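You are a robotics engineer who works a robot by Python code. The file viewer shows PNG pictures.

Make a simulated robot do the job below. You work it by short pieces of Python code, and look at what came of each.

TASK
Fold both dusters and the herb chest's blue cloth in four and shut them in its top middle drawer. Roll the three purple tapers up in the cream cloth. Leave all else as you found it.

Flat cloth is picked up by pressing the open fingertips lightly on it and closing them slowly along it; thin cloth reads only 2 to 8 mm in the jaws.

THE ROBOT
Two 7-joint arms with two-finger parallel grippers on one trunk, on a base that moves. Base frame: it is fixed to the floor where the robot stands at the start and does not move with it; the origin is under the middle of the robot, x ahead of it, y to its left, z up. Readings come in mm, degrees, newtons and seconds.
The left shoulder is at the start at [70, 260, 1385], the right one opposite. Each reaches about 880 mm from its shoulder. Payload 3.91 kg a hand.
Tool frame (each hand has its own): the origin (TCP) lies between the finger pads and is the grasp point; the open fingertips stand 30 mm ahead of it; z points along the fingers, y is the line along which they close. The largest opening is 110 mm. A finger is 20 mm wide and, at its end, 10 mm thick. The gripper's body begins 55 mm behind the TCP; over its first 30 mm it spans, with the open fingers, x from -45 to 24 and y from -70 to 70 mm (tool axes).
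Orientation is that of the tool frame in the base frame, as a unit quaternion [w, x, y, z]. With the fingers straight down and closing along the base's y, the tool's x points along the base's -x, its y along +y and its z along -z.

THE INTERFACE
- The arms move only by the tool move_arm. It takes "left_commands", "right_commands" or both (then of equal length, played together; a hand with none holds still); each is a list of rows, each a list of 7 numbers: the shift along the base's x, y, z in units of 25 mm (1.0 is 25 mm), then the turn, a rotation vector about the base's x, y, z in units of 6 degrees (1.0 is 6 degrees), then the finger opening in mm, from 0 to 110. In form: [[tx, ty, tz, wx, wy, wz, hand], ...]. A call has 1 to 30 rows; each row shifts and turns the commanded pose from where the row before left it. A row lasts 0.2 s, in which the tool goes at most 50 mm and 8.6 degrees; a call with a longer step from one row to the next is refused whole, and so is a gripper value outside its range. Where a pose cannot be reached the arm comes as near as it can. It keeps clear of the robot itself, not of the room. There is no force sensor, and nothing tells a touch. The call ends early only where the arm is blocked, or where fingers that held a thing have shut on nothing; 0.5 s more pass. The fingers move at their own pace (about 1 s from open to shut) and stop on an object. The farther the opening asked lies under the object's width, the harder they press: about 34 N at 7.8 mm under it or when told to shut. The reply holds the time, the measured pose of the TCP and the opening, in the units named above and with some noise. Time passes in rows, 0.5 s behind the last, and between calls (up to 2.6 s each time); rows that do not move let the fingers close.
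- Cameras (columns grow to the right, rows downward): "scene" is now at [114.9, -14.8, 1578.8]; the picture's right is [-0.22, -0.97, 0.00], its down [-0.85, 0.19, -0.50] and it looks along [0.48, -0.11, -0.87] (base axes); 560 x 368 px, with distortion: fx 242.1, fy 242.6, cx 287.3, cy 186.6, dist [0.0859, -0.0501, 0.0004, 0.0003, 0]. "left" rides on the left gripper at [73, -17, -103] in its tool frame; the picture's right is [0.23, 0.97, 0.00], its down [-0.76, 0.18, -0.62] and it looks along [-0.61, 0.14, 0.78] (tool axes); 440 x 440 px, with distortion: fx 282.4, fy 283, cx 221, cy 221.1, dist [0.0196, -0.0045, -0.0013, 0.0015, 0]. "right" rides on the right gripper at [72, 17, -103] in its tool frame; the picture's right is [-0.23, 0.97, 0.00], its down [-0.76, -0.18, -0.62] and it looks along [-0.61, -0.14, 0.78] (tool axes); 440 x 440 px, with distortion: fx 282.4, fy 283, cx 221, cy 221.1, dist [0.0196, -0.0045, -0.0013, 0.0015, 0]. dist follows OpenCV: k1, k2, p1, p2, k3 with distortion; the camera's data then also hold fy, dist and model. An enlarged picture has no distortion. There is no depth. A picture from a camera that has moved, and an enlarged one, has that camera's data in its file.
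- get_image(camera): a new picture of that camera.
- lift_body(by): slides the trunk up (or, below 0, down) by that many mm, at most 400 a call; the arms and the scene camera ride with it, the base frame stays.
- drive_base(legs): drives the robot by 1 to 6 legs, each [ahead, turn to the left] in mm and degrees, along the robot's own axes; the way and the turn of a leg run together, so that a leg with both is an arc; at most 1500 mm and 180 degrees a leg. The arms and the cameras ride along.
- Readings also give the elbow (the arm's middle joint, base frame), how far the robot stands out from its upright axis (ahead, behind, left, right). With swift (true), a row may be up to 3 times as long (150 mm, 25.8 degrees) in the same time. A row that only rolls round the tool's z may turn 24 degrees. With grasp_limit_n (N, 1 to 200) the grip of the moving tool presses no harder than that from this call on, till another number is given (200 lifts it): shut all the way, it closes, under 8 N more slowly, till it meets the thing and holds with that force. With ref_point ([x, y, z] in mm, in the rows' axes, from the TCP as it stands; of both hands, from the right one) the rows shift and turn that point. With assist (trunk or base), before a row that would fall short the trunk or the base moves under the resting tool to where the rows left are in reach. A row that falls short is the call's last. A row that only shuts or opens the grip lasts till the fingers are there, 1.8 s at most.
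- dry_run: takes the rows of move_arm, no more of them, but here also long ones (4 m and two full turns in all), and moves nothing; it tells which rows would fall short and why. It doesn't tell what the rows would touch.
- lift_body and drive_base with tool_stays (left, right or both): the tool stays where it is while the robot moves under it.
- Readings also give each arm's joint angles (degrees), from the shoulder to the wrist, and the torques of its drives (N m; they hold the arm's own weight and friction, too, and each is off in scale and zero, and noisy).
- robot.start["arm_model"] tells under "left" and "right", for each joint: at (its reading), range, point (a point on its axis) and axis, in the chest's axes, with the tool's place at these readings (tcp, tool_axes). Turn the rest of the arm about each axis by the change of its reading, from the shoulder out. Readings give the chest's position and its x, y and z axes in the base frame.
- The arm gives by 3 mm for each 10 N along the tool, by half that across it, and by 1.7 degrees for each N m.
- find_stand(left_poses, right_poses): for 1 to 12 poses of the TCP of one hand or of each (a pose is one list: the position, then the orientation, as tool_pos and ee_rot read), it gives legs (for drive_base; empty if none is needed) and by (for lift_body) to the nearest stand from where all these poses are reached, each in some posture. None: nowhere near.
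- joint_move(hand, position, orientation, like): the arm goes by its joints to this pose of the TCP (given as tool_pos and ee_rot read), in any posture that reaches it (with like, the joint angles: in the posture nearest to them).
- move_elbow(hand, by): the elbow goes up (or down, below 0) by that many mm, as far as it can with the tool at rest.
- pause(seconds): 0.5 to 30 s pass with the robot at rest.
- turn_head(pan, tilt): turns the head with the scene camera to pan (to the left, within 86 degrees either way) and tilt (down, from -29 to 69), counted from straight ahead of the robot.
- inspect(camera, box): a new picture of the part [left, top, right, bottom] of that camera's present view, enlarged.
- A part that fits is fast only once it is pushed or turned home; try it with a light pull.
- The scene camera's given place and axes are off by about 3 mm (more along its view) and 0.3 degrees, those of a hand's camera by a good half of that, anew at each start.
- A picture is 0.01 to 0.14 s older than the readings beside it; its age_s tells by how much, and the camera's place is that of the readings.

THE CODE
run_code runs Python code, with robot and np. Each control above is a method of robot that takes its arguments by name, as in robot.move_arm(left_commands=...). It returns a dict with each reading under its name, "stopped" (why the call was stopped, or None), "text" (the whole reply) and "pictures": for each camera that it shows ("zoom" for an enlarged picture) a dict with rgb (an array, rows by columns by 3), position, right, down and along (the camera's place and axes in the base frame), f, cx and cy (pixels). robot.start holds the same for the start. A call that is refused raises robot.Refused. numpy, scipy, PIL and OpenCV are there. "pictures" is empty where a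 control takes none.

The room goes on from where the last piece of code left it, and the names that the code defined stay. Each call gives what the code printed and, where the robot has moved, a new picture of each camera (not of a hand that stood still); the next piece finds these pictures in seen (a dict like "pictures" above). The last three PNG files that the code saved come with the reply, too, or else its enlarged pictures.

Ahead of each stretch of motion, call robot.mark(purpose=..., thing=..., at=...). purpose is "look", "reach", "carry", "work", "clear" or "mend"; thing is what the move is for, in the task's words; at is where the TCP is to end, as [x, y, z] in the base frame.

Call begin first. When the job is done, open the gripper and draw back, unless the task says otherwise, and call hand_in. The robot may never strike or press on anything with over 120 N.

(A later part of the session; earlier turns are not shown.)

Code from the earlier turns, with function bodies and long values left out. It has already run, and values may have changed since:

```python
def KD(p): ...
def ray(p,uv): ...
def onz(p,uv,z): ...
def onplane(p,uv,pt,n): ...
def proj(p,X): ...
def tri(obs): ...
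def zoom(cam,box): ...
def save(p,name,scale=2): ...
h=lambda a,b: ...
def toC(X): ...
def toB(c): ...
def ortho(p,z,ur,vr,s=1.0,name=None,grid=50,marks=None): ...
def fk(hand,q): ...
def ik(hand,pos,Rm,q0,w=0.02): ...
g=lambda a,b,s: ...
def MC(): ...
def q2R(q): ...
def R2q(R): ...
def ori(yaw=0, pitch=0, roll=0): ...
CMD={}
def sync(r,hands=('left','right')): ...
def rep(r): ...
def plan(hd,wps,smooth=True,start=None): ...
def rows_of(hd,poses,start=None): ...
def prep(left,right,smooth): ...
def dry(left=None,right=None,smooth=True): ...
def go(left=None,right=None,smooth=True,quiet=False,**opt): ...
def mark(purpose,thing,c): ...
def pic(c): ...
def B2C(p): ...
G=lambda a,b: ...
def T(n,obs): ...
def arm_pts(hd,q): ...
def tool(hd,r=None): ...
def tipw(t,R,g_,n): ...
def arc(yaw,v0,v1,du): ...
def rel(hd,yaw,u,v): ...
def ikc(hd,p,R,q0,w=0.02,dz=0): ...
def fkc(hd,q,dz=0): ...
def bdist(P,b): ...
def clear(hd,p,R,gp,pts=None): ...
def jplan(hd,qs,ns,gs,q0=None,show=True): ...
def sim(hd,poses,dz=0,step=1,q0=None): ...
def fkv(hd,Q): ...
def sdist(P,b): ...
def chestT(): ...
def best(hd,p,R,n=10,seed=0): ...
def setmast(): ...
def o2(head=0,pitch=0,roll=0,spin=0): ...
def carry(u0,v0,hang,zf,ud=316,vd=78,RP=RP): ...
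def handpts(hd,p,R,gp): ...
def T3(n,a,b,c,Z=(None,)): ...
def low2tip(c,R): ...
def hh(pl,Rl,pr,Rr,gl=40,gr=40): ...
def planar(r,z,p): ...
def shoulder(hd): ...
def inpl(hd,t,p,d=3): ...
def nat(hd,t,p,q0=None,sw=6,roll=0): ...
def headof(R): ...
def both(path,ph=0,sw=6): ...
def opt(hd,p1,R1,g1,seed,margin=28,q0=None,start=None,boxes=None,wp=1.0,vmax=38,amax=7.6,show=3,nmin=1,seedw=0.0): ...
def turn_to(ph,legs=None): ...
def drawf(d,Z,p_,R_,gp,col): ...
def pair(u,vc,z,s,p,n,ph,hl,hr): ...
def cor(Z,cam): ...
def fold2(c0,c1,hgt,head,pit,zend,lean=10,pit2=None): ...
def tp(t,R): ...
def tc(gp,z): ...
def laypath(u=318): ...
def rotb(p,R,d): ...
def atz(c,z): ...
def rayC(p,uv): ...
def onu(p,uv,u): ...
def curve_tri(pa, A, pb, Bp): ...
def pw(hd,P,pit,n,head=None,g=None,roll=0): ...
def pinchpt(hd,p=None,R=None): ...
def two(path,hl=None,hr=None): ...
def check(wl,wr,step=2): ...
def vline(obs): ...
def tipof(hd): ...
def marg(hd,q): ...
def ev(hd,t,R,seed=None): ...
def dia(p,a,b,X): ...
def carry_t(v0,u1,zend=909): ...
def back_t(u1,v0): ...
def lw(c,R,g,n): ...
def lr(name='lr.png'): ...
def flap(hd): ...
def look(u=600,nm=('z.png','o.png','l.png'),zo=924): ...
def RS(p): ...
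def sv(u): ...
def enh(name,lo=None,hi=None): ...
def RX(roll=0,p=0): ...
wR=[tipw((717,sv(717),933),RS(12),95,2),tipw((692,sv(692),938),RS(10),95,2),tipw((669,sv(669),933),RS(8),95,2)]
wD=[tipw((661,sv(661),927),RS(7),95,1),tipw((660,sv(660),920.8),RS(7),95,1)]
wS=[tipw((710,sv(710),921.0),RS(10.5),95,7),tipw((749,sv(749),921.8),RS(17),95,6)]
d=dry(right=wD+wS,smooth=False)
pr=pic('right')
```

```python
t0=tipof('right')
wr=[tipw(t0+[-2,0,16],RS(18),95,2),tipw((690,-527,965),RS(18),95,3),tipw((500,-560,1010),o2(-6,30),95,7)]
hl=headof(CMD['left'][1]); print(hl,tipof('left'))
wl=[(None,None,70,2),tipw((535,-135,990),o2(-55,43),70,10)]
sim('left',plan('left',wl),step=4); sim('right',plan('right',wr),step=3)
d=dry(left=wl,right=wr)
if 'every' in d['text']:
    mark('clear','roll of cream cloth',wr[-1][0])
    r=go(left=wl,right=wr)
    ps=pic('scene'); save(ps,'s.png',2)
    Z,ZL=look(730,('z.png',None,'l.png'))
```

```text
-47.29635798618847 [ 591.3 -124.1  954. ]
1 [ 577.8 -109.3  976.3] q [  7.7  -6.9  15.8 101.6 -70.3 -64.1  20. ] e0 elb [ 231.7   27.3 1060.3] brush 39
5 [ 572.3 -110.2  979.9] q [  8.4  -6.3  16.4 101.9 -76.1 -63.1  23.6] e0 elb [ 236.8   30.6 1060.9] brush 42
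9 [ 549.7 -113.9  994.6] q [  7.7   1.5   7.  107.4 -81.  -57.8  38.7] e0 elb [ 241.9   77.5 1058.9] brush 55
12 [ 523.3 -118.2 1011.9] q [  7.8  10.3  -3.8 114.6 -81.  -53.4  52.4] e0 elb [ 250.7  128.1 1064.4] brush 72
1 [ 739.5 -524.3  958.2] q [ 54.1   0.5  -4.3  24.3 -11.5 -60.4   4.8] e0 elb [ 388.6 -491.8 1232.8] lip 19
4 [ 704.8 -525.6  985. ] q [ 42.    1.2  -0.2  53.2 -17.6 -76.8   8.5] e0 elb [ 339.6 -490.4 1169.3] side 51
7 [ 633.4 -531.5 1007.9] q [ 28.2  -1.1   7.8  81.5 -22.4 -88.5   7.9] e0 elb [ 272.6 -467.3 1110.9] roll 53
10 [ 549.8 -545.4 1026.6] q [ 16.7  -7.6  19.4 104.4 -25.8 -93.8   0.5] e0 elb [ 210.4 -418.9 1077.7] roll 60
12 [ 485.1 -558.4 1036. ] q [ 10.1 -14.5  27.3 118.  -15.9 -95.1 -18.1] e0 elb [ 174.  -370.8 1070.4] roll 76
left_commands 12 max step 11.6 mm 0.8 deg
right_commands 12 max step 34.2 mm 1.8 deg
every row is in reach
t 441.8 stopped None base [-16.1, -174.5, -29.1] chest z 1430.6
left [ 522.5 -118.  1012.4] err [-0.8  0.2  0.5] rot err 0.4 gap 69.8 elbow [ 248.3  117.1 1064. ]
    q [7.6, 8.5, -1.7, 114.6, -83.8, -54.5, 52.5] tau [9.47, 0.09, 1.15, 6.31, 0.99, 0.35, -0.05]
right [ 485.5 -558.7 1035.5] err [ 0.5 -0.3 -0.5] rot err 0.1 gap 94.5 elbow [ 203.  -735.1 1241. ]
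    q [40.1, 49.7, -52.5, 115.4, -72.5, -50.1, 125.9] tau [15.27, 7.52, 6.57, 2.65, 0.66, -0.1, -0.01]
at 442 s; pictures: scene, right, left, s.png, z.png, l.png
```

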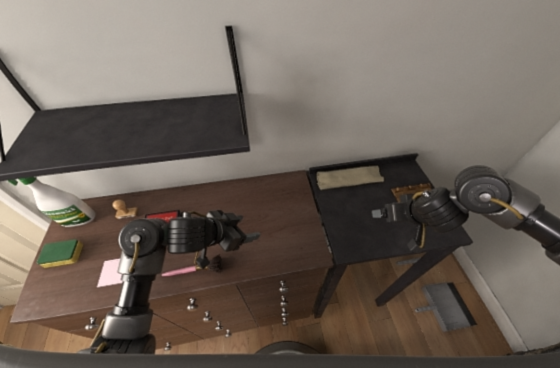

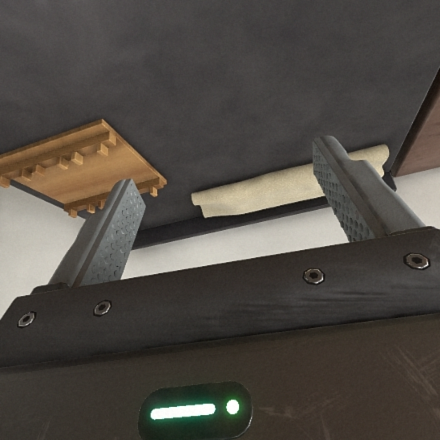

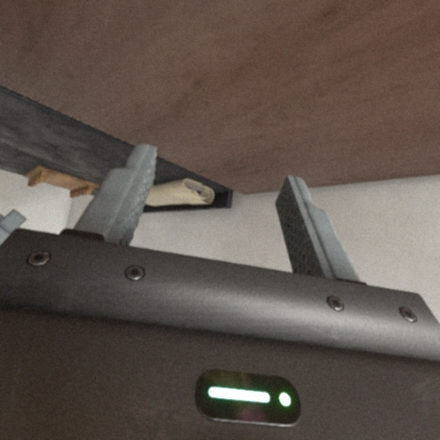

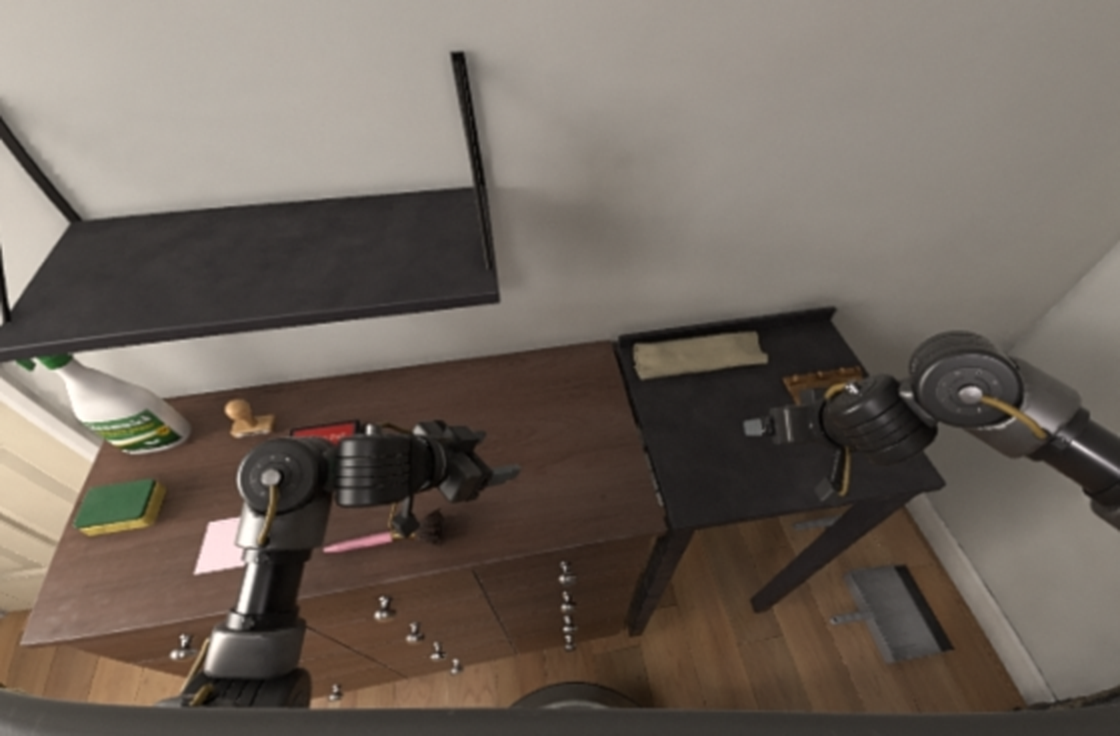

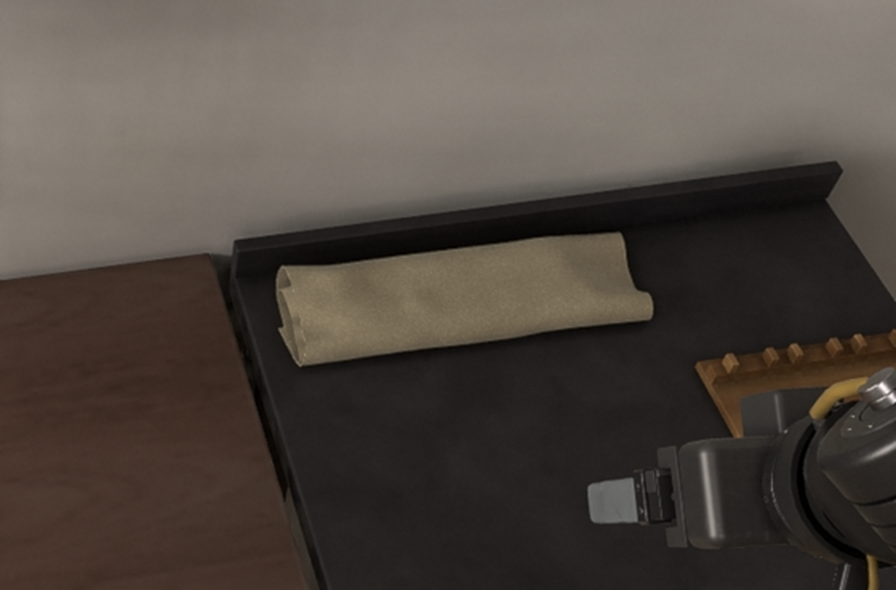

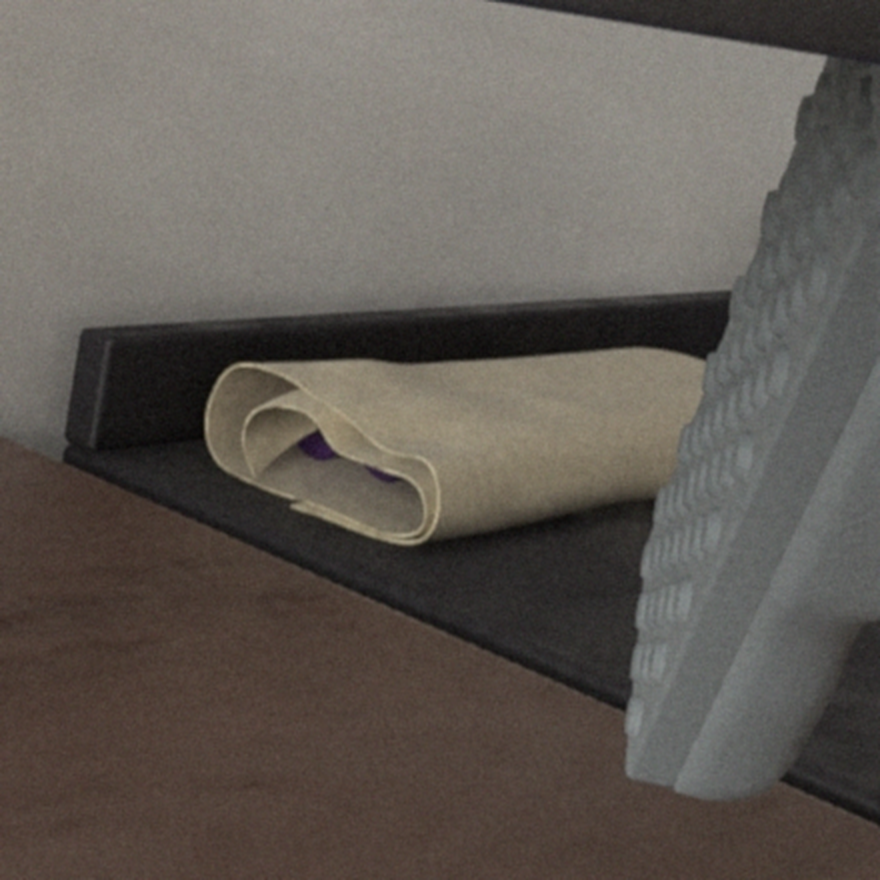

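```python
pl=pic('left'); c=proj(pl,toB([735,-415,915]))
ZL=zoom('left',(c[0]-37,c[1]-30,c[0]+37,c[1]+30)); save(ZL['rgb'][::-1,::-1],'l.png',2)
ZD=zoom('scene',(60,240,340,368)); save(ZD,'z.png',2)
pr=pic('right'); ZR=zoom('right',(0,100,420,260)); ortho(cor(ZR,'right'),905,(500,800),(-840,-370),2,'o2.png',grid=20)
```

```text
at 442 s; pictures: l.png, z.png, o2.png
```

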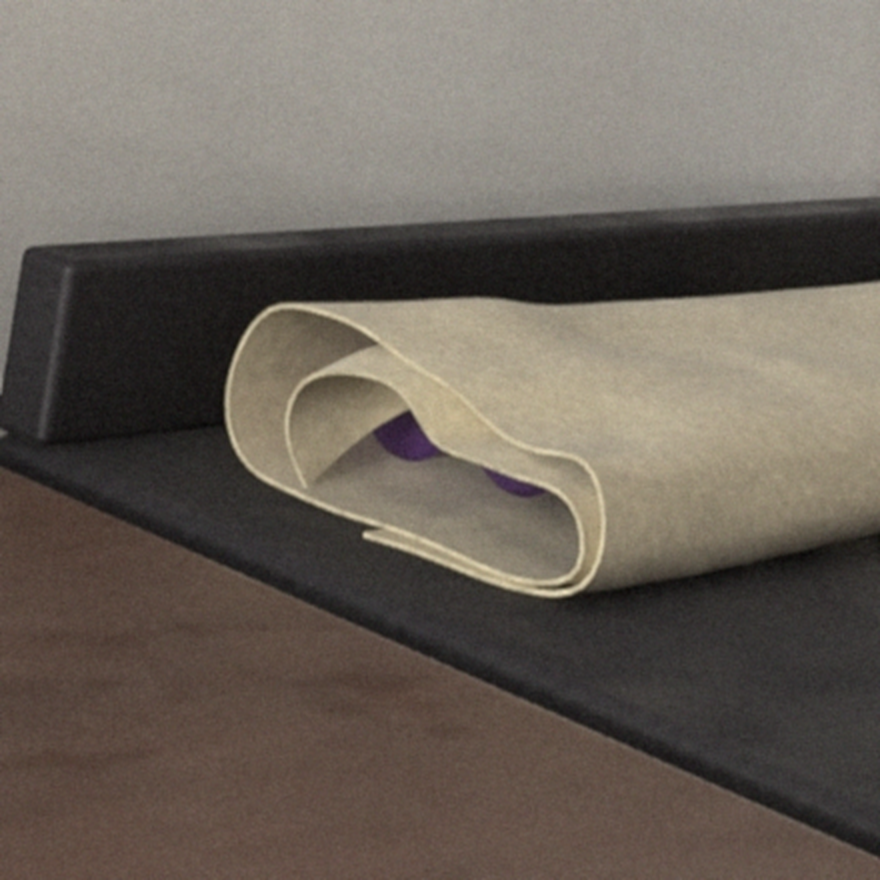

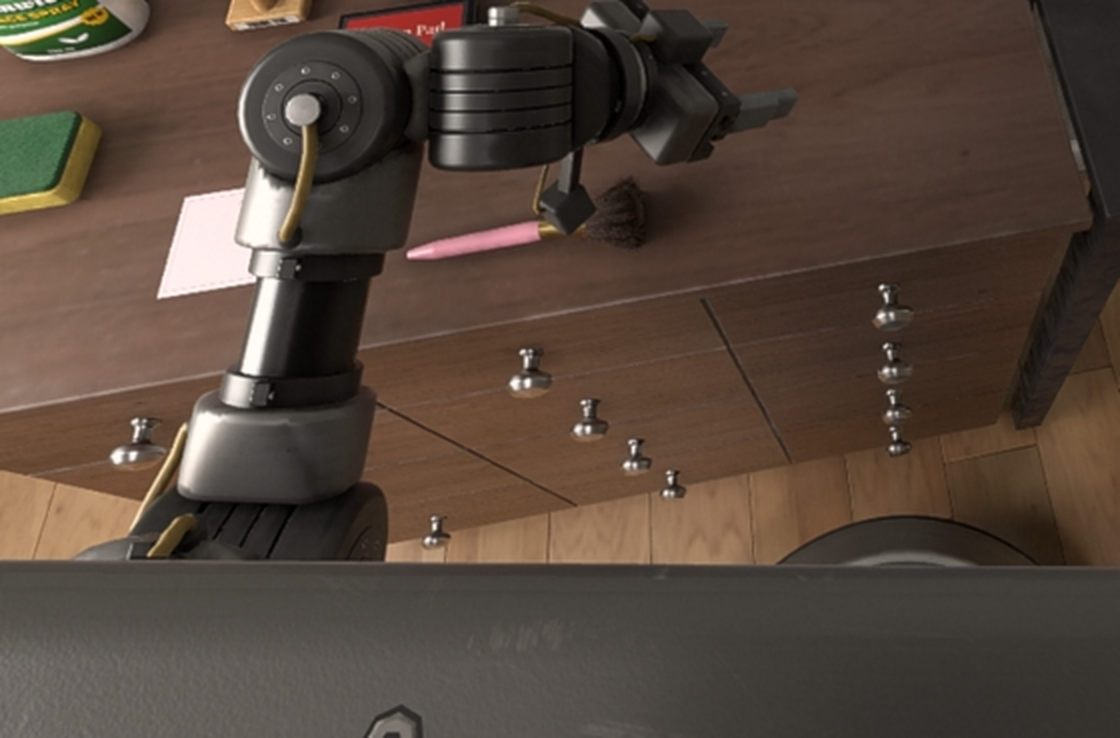

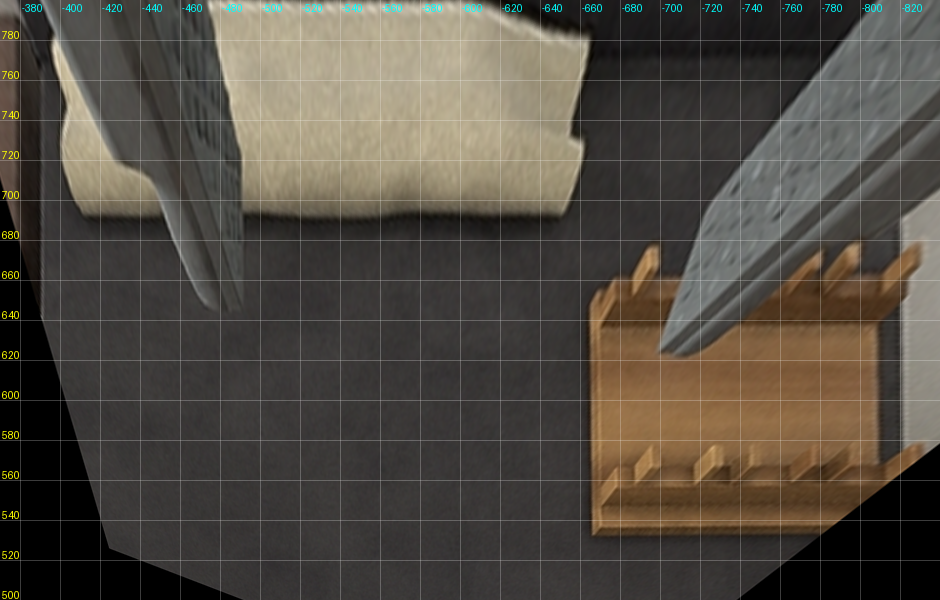

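Request:
hand_in()

```text
Handed in.
```

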